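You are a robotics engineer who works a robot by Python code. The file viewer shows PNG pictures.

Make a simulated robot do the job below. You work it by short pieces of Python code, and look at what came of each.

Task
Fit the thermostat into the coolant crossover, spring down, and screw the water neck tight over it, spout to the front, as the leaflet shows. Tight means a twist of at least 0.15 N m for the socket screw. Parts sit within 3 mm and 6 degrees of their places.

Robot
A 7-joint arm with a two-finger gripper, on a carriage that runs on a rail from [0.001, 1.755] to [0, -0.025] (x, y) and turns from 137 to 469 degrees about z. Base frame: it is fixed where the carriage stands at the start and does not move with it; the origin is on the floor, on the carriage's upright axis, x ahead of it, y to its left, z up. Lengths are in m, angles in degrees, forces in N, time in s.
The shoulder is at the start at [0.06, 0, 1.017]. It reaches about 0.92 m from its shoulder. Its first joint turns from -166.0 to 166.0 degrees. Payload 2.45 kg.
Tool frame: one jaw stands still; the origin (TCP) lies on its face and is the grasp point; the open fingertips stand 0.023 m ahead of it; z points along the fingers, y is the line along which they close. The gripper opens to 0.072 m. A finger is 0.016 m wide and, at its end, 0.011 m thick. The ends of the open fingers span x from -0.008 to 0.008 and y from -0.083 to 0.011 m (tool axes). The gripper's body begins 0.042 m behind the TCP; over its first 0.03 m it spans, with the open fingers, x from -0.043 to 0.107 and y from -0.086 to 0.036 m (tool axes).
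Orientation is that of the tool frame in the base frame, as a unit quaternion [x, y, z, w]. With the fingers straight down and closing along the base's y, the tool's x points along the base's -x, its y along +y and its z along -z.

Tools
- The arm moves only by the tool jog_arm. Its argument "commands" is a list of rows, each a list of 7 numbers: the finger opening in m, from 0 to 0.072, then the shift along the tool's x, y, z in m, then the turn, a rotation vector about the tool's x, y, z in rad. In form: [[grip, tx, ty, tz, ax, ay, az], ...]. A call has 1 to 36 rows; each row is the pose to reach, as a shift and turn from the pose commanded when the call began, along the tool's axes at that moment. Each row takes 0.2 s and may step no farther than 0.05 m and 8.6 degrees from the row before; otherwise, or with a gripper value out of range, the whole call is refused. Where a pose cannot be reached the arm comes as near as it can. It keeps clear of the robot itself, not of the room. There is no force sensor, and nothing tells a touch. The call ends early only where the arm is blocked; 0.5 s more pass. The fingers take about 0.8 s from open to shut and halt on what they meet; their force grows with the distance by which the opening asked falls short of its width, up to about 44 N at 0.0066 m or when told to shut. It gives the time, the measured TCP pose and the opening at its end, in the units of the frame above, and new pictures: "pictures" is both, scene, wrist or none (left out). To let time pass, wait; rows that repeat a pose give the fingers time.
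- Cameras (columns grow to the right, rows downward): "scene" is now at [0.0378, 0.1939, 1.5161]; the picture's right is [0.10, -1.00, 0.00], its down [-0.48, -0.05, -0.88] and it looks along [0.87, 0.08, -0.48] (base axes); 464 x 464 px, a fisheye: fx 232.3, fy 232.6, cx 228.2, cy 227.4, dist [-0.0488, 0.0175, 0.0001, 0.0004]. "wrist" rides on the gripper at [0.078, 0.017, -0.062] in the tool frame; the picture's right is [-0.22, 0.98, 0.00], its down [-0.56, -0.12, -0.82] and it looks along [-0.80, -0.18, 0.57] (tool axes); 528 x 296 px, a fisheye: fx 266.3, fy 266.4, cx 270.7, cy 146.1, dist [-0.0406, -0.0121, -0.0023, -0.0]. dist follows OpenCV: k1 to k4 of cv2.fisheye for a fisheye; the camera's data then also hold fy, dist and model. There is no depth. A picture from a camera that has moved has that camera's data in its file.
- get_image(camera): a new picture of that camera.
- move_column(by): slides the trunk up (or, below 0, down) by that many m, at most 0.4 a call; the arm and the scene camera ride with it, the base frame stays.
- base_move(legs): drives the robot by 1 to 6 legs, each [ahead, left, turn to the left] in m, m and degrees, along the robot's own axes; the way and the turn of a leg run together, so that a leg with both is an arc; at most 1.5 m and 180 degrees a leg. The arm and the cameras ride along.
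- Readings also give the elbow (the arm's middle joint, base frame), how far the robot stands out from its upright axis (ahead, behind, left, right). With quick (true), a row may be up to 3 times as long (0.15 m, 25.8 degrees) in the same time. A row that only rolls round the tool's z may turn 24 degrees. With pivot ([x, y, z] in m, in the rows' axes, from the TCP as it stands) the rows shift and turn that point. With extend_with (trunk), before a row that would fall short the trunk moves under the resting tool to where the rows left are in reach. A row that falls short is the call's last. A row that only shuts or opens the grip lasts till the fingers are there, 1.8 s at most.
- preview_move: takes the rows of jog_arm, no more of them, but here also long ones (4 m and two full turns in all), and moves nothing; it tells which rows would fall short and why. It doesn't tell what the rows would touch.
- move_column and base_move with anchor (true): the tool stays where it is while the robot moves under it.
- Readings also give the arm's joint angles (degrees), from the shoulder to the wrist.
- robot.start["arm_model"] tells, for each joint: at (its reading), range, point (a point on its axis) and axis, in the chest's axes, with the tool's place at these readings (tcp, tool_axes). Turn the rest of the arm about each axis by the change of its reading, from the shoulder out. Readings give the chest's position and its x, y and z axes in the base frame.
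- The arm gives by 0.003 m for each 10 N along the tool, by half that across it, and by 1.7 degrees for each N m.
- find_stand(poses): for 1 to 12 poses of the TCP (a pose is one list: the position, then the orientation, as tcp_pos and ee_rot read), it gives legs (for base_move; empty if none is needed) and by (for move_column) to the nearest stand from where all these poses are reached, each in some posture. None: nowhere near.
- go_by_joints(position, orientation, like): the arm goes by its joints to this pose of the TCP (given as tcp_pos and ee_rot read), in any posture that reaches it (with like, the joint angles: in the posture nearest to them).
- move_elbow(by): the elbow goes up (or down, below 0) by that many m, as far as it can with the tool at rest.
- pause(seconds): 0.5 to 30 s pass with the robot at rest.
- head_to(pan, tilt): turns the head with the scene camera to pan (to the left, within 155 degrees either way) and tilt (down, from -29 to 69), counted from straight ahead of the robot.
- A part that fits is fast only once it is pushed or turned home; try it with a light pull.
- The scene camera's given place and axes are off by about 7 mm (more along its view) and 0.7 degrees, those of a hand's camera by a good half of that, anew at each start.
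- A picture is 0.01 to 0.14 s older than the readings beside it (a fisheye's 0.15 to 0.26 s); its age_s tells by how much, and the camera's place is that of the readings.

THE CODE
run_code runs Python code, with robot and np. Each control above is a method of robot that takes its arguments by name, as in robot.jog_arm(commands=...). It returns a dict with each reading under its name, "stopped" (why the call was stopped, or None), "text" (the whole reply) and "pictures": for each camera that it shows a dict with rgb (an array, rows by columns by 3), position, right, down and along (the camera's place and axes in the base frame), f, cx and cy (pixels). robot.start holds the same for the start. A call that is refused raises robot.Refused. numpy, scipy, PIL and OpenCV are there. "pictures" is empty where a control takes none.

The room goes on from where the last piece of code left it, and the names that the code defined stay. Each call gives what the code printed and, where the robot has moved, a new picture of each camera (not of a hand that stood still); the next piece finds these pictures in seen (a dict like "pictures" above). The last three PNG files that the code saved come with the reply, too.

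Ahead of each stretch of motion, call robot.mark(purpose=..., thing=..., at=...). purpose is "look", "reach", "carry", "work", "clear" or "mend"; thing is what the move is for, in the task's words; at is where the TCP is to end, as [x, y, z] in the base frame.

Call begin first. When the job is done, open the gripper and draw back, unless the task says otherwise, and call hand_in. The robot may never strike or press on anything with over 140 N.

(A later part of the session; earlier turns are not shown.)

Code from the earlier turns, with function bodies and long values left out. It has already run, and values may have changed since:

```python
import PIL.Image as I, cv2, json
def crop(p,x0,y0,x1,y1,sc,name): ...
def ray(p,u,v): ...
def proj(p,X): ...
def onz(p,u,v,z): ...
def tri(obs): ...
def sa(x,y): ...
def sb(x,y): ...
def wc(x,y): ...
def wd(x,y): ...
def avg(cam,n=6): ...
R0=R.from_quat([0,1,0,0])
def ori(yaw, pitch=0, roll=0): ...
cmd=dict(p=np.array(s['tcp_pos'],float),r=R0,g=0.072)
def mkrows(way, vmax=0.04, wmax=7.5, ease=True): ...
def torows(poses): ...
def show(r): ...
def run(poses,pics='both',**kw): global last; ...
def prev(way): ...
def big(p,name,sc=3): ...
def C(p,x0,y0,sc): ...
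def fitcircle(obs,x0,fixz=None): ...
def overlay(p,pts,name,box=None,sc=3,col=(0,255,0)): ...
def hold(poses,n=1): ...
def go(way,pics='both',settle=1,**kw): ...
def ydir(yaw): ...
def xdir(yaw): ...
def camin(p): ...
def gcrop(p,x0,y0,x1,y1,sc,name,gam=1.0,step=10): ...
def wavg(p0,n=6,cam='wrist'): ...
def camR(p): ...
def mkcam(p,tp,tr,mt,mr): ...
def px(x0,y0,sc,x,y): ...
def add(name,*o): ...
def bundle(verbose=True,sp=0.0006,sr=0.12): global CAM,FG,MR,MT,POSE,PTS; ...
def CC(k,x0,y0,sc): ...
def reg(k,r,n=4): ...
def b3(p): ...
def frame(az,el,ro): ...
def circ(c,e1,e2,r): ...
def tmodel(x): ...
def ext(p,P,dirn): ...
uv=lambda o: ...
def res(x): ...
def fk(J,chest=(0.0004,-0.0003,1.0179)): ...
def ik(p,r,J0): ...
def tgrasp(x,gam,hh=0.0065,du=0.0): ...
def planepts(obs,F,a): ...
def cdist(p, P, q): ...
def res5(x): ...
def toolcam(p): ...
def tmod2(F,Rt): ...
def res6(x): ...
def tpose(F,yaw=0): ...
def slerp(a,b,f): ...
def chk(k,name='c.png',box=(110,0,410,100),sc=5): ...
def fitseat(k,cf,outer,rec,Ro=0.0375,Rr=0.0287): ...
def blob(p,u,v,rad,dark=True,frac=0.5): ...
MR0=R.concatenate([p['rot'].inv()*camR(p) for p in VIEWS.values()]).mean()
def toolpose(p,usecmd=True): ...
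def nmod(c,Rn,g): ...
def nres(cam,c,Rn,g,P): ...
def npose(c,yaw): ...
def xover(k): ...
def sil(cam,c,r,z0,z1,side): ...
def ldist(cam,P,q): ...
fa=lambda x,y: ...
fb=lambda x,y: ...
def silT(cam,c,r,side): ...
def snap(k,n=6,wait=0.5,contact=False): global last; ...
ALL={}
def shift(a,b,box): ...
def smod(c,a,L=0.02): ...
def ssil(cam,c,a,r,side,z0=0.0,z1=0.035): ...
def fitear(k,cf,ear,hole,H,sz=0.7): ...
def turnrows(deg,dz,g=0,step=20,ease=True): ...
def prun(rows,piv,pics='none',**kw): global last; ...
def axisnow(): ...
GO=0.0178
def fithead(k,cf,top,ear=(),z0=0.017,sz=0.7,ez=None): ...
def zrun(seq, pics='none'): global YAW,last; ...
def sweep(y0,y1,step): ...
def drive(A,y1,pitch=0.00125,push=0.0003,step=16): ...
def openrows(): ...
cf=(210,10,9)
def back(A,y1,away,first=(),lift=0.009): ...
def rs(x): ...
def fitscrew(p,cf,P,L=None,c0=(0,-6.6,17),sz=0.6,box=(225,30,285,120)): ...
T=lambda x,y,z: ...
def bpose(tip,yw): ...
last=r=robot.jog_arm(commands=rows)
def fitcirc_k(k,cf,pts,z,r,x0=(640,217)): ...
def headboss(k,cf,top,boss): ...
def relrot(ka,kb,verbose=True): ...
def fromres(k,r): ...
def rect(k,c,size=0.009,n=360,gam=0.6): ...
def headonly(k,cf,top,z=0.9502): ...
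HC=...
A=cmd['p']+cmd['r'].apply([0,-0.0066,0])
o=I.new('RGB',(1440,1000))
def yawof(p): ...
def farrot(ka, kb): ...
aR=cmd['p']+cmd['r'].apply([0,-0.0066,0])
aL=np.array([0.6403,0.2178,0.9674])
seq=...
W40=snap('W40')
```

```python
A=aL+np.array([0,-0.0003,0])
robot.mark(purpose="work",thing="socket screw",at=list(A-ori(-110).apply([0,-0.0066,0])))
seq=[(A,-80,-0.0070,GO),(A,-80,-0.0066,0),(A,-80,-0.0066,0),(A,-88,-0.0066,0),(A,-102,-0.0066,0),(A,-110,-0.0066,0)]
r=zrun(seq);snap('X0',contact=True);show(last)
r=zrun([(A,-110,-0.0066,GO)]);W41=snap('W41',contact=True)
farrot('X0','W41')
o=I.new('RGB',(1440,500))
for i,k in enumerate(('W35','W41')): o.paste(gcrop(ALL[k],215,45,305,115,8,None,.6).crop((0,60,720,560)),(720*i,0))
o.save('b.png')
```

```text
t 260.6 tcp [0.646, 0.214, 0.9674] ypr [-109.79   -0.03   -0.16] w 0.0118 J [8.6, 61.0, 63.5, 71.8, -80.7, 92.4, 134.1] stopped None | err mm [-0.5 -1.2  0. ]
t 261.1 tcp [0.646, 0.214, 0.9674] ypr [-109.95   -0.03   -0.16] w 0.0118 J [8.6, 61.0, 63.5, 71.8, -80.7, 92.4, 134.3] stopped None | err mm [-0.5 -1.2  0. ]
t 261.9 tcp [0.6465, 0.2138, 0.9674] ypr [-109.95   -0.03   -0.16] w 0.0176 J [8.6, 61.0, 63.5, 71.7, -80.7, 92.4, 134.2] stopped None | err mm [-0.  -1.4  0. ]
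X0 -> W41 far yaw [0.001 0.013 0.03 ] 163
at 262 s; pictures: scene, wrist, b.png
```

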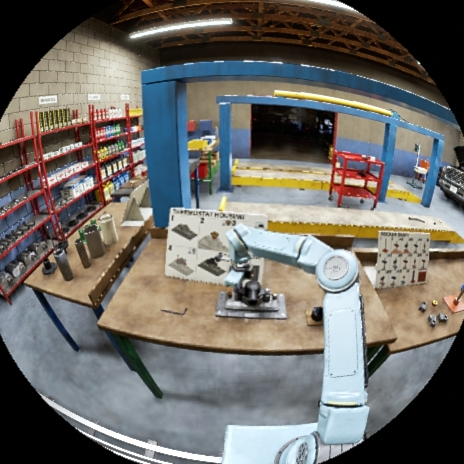

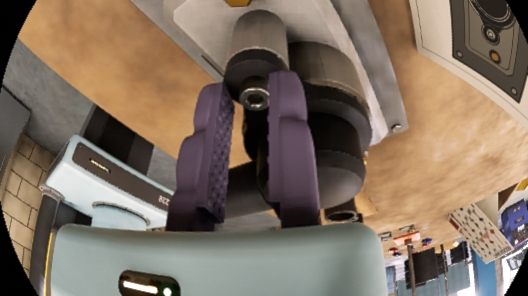

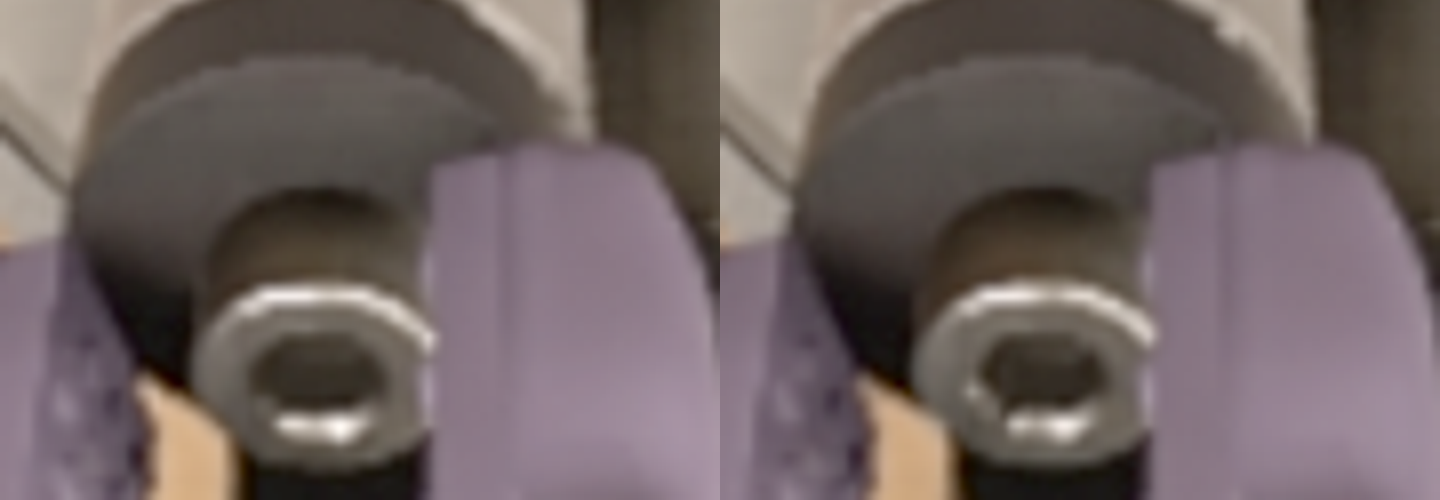

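```python
A2=A+[0,0,0.002]
r=zrun([(A2,-110,-0.0070,GO),(A2,-110,-0.0068,GO),(A2,-110,-0.0066,0),(A2,-110,-0.0066,0)]);snap('Y0',contact=True)
r=zrun([(A2-[0,0,z],-110,-0.0066,0) for z in (0.004,0.008,0.011)],'wrist');fromres('Y1',r);snap('Y2',contact=True);show(last)
for k in ('W35','W41','Y1','Y2'): print('Y0 ->',k,'boss px',shift(ALL['Y0'],ALL[k],(225,35,290,66)))
print('head px',shift(ALL['Y0'],ALL['Y2'],(243,82,267,108)))
o=I.new('RGB',(1440,600))
for i,k in enumerate(('Y0','Y2')): o.paste(gcrop(ALL[k],215,38,305,113,8,None,.6),(720*i,0))
o.save('b.png')
```

```text
t 263.9 tcp [0.6464, 0.214, 0.969] ypr [-109.63    0.08   -0.51] w 0.0115 J [8.4, 60.9, 63.4, 71.4, -80.5, 92.8, 133.7] stopped None | err mm [-0.1 -1.2 -0.4]
t 265.3 tcp [0.6462, 0.2139, 0.969] ypr [-109.79    0.39   -0.15] w 0.0115 J [8.6, 60.9, 63.4, 71.7, -80.3, 92.0, 134.2] stopped None | err mm [-0.3 -1.3 10.6]
Y1 age 0.254 t 265.3
t 265.8 tcp [0.6462, 0.2139, 0.969] ypr [-109.79    0.39   -0.15] w 0.0115 J [8.6, 60.9, 63.4, 71.7, -80.3, 92.0, 134.2] stopped None | err mm [-0.3 -1.3 10.6]
Y0 -> W35 boss px (array([-2.01,  2.12], dtype=float32), 0.971)
Y0 -> W41 boss px (array([-1.51,  1.91], dtype=float32), 0.978)
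Y0 -> Y1 boss px (array([-0.16,  0.06], dtype=float32), 0.995)
Y0 -> Y2 boss px (array([-0.12,  0.11], dtype=float32), 0.992)
head px (array([-0.02, -0.09], dtype=float32), 0.968)
at 266 s; pictures: scene, wrist, b.png
```

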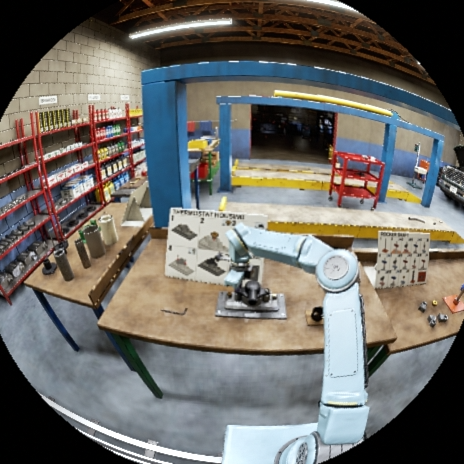

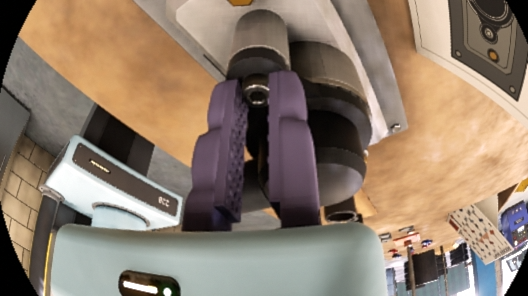

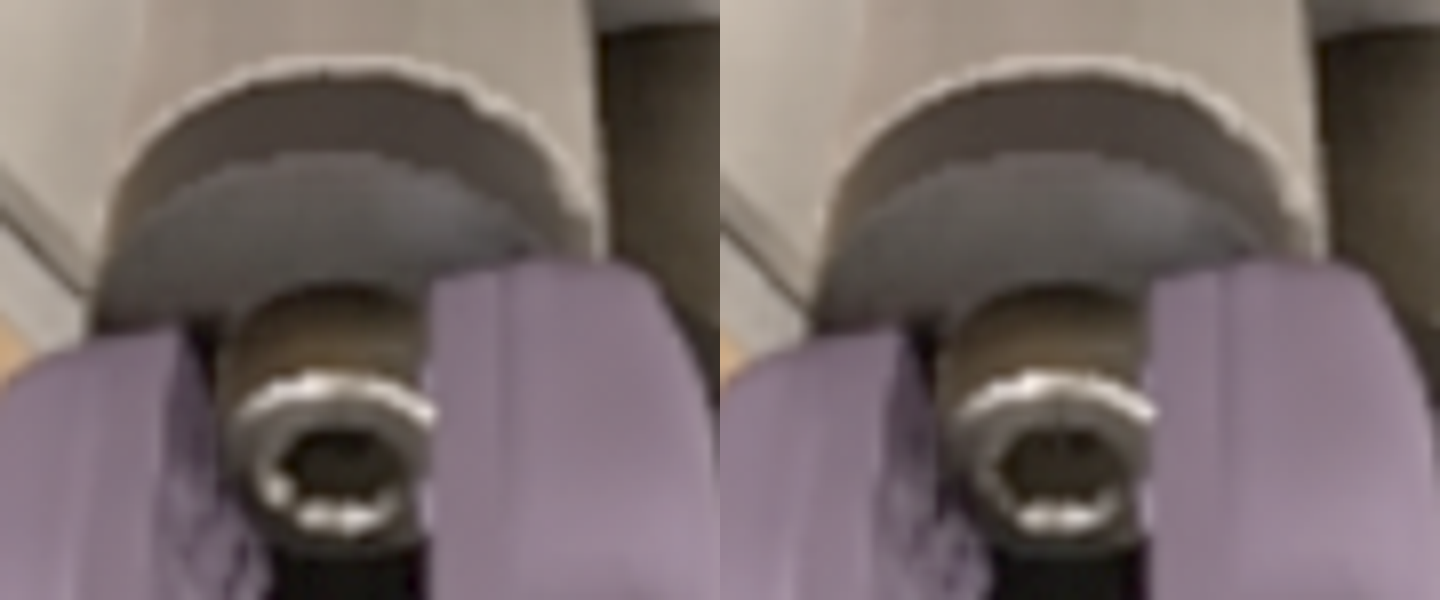

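```python
r=zrun([(A2-[0,0,0.005],-110,-0.0066,0),(A2,-110,-0.0066,0),(A2,-110,-0.0066,GO),(A2,-110,-GO/2,GO)])
W42=snap('W42')
HC['W40']=headonly('W40',cf,[(228,825),(260,762),(365,727),(450,742),(503,790),(512,845),(468,908),(375,935),(280,908)])
def track(k0,k1):
    d=shift(ALL[k0],ALL[k1],(243,84,267,110))[0];tc=toolcam(ALL[k1]);q=proj(tc,HC[k0])[0]+d;o,dd=ray(tc,*q);return o+dd*(HC[k0][2]-o[2])/dd[2]
HC['W41']=track('W35','W41');HC['W39']=track('W38','W39')
o=I.new('RGB',(1440,960))
for i,k in enumerate(['W35','W36','W40','W41','W38','W39']): o.paste(rect(k,HC[k],0.0075,480,0.7),(480*(i%3),480*(i//3)))
o.save('a.png')
```

```text
t 267.1 tcp [0.648, 0.2136, 0.9701] ypr [-109.95    0.16   -0.03] w 0.0174 J [8.4, 60.7, 62.9, 71.2, -80.0, 92.3, 133.8] stopped None | err mm [-0.7 -0.9  0.7]
at 268 s; pictures: scene, wrist, a.png
```

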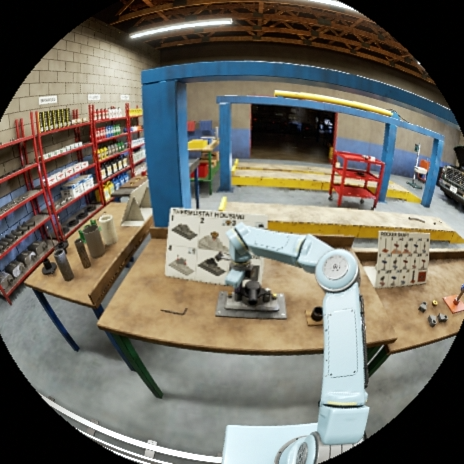

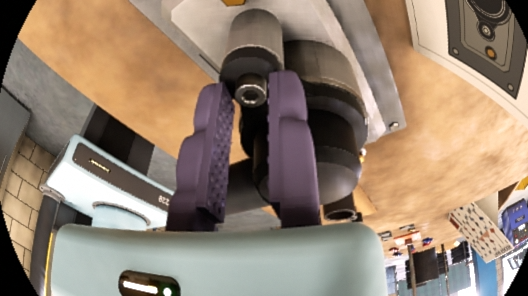

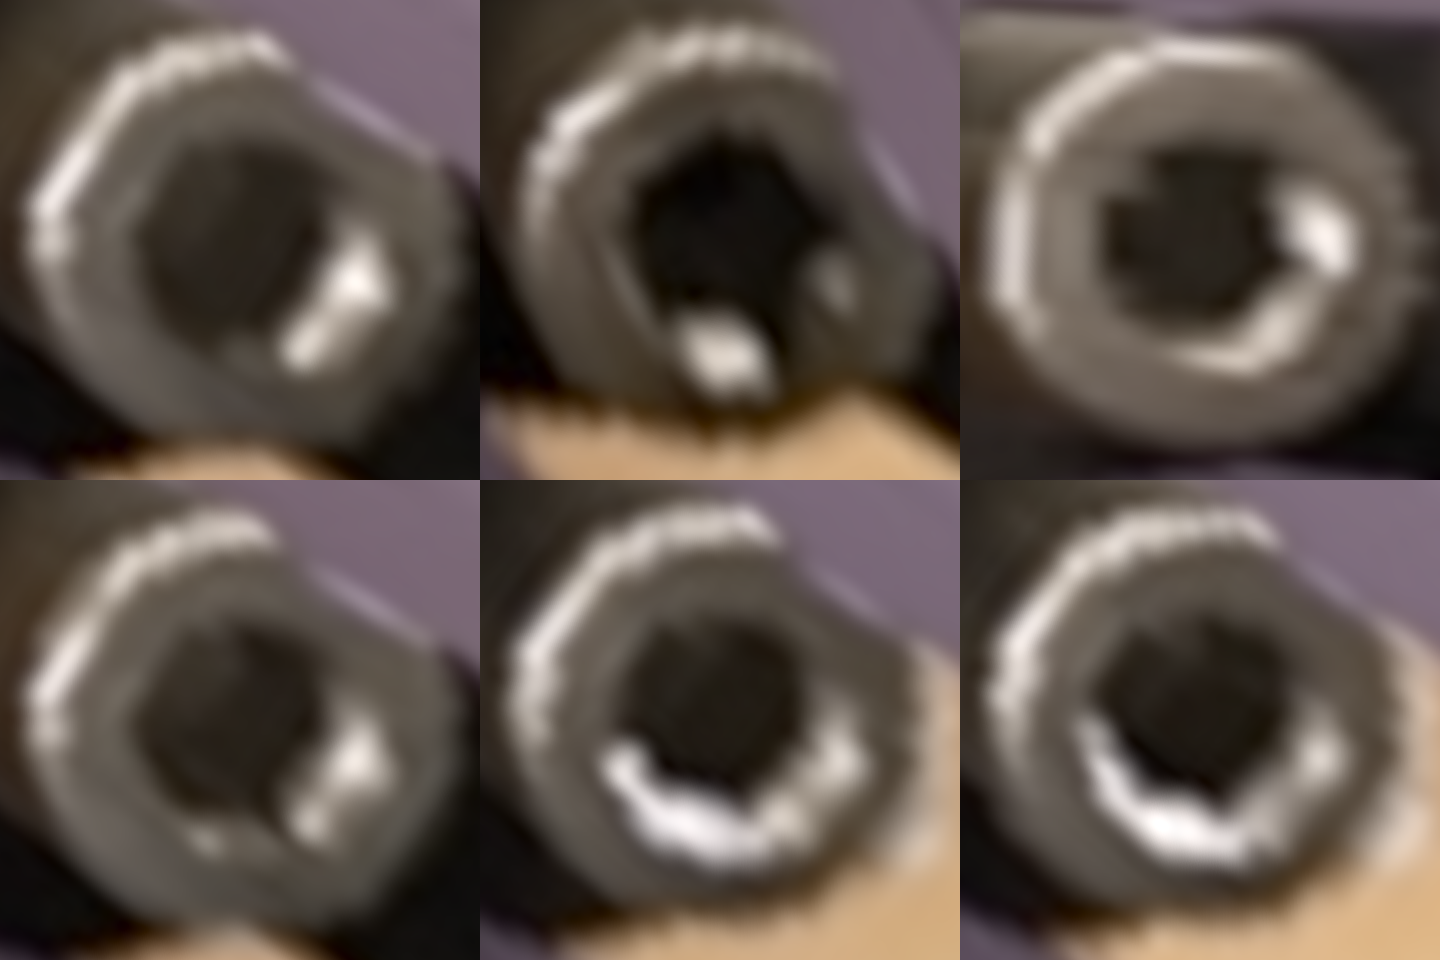

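```python
end=np.array([0.555,0.19,1.06])
robot.mark(purpose="clear",thing="socket screw",at=list(end))
p0=cmd['p'].copy()
ps=[(p0+[0,0,0.006],ori(-110),GO),(p0+[0,0,0.022],ori(-108),GO)]
sv=dict(cmd);cmd.update(p=ps[-1][0],r=ps[-1][1])
more=mkrows([(p0+[-0.01,0,0.055],ori(-92),0.072),(end,ori(-25),0.072)],vmax=0.025,wmax=8.2)
cmd.update(sv)
ps+=[(p,r_,GO if i<2 else 0.072) for i,(p,r_,g) in enumerate(more)]
r=run(ps,'none')
WF=snap('WF');big(WF,'a.png')
SF=avg('scene',4);gcrop(SF,150,195,370,345,6,'b.png')
gcrop(WF,200,0,420,140,6,'c.png',0.7)
```

```text
t 270.8 tcp [0.5549, 0.1886, 1.061] ypr [-25.07  -0.09   0.14] w 0.0721 J [20.9, 49.9, 77.0, 89.5, -78.3, 96.2, 56.1] stopped None | err mm [-0.1 -1.4  1. ]
taken
at 271 s; pictures: scene, wrist, a.png, b.png, c.png
```

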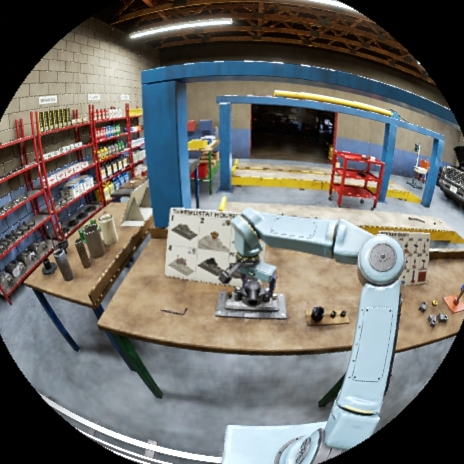

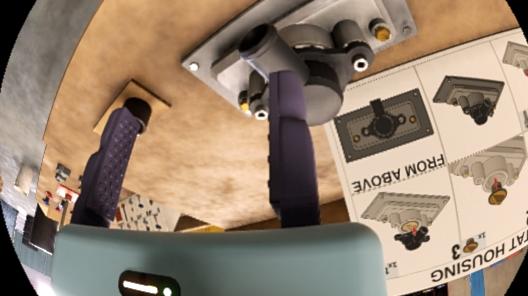

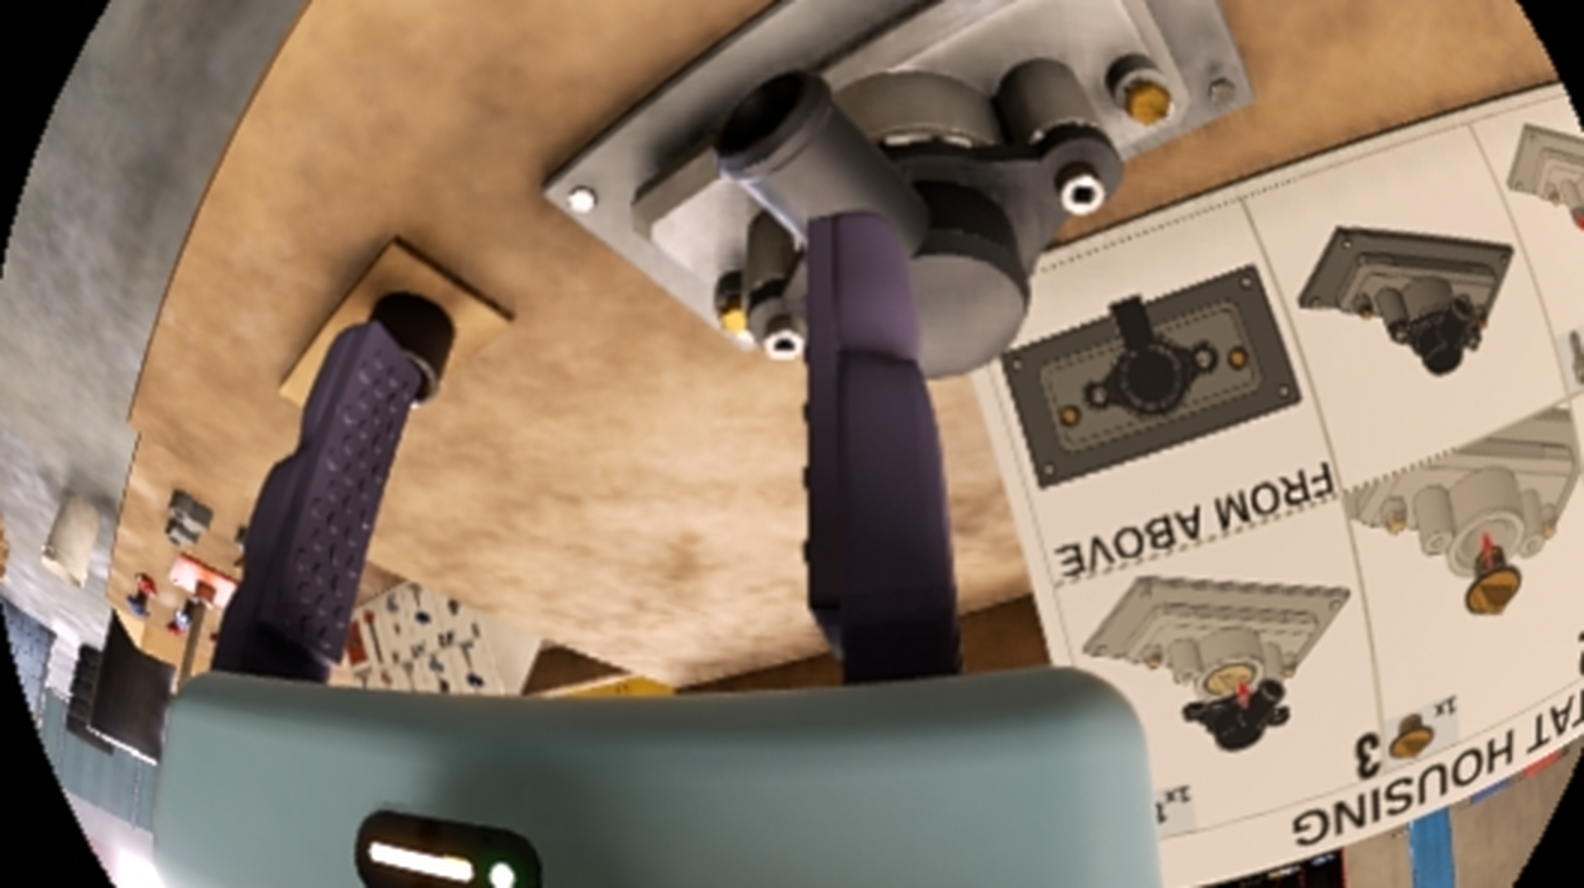

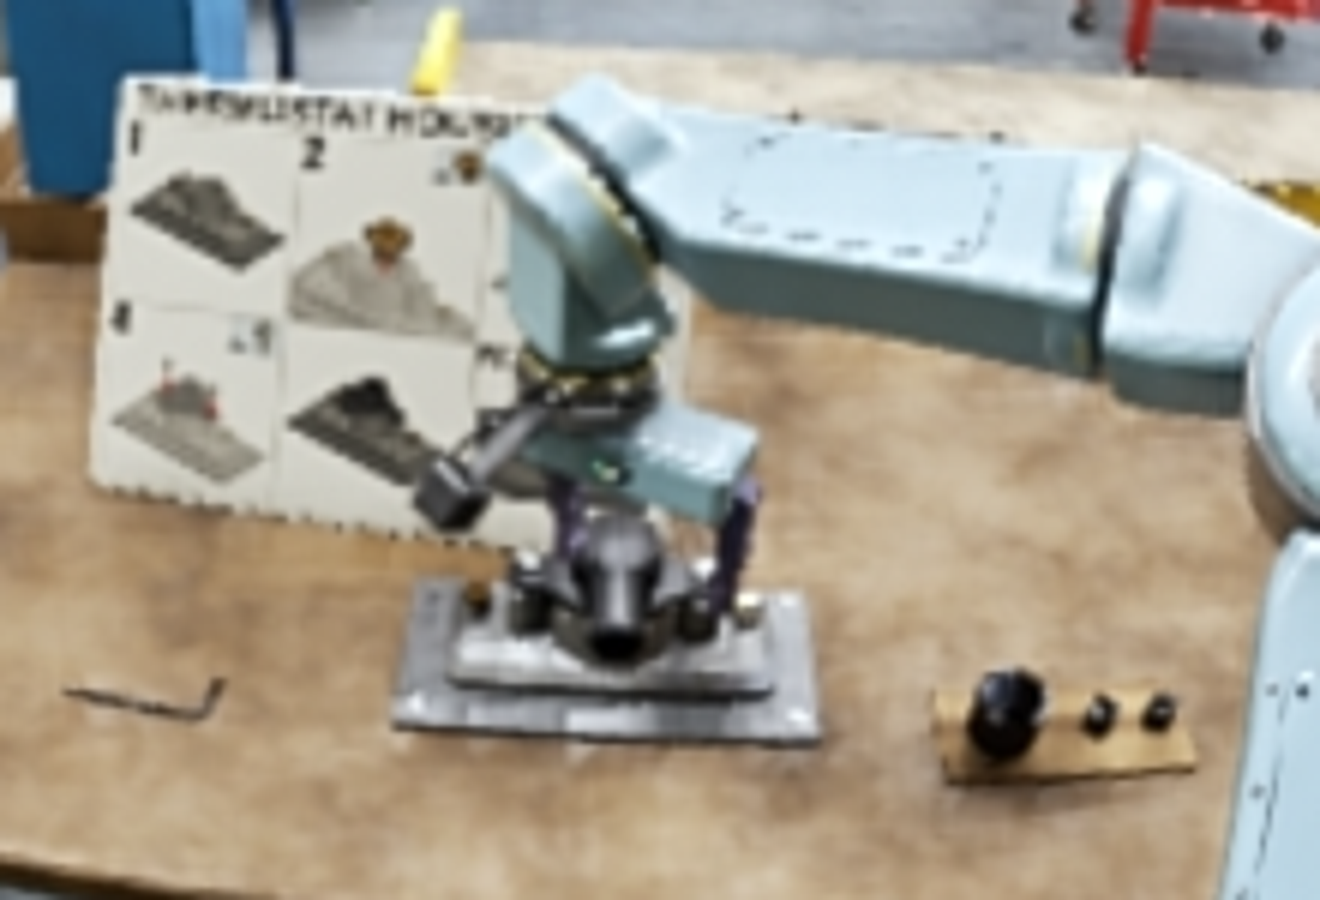

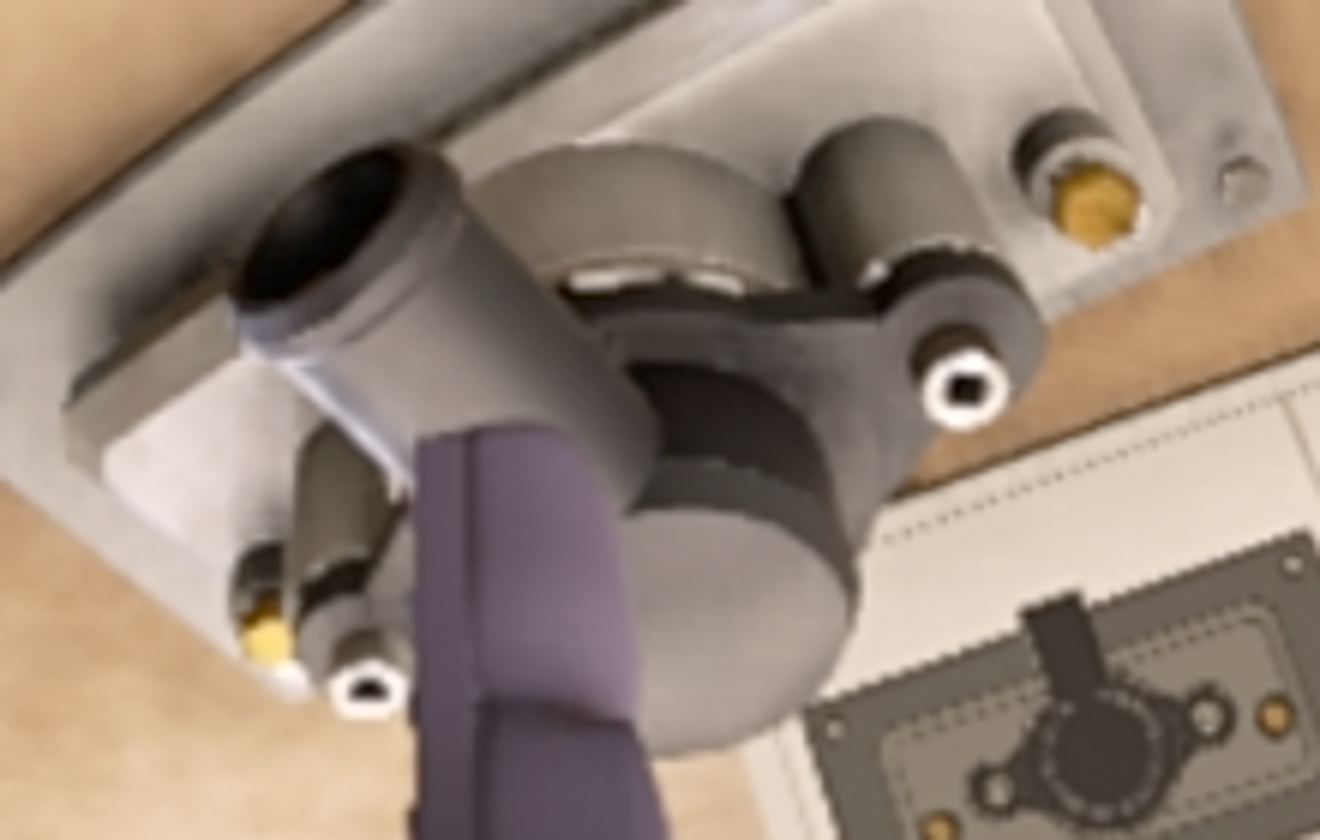

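Request:
hand_in()

```text
Handed in.
```

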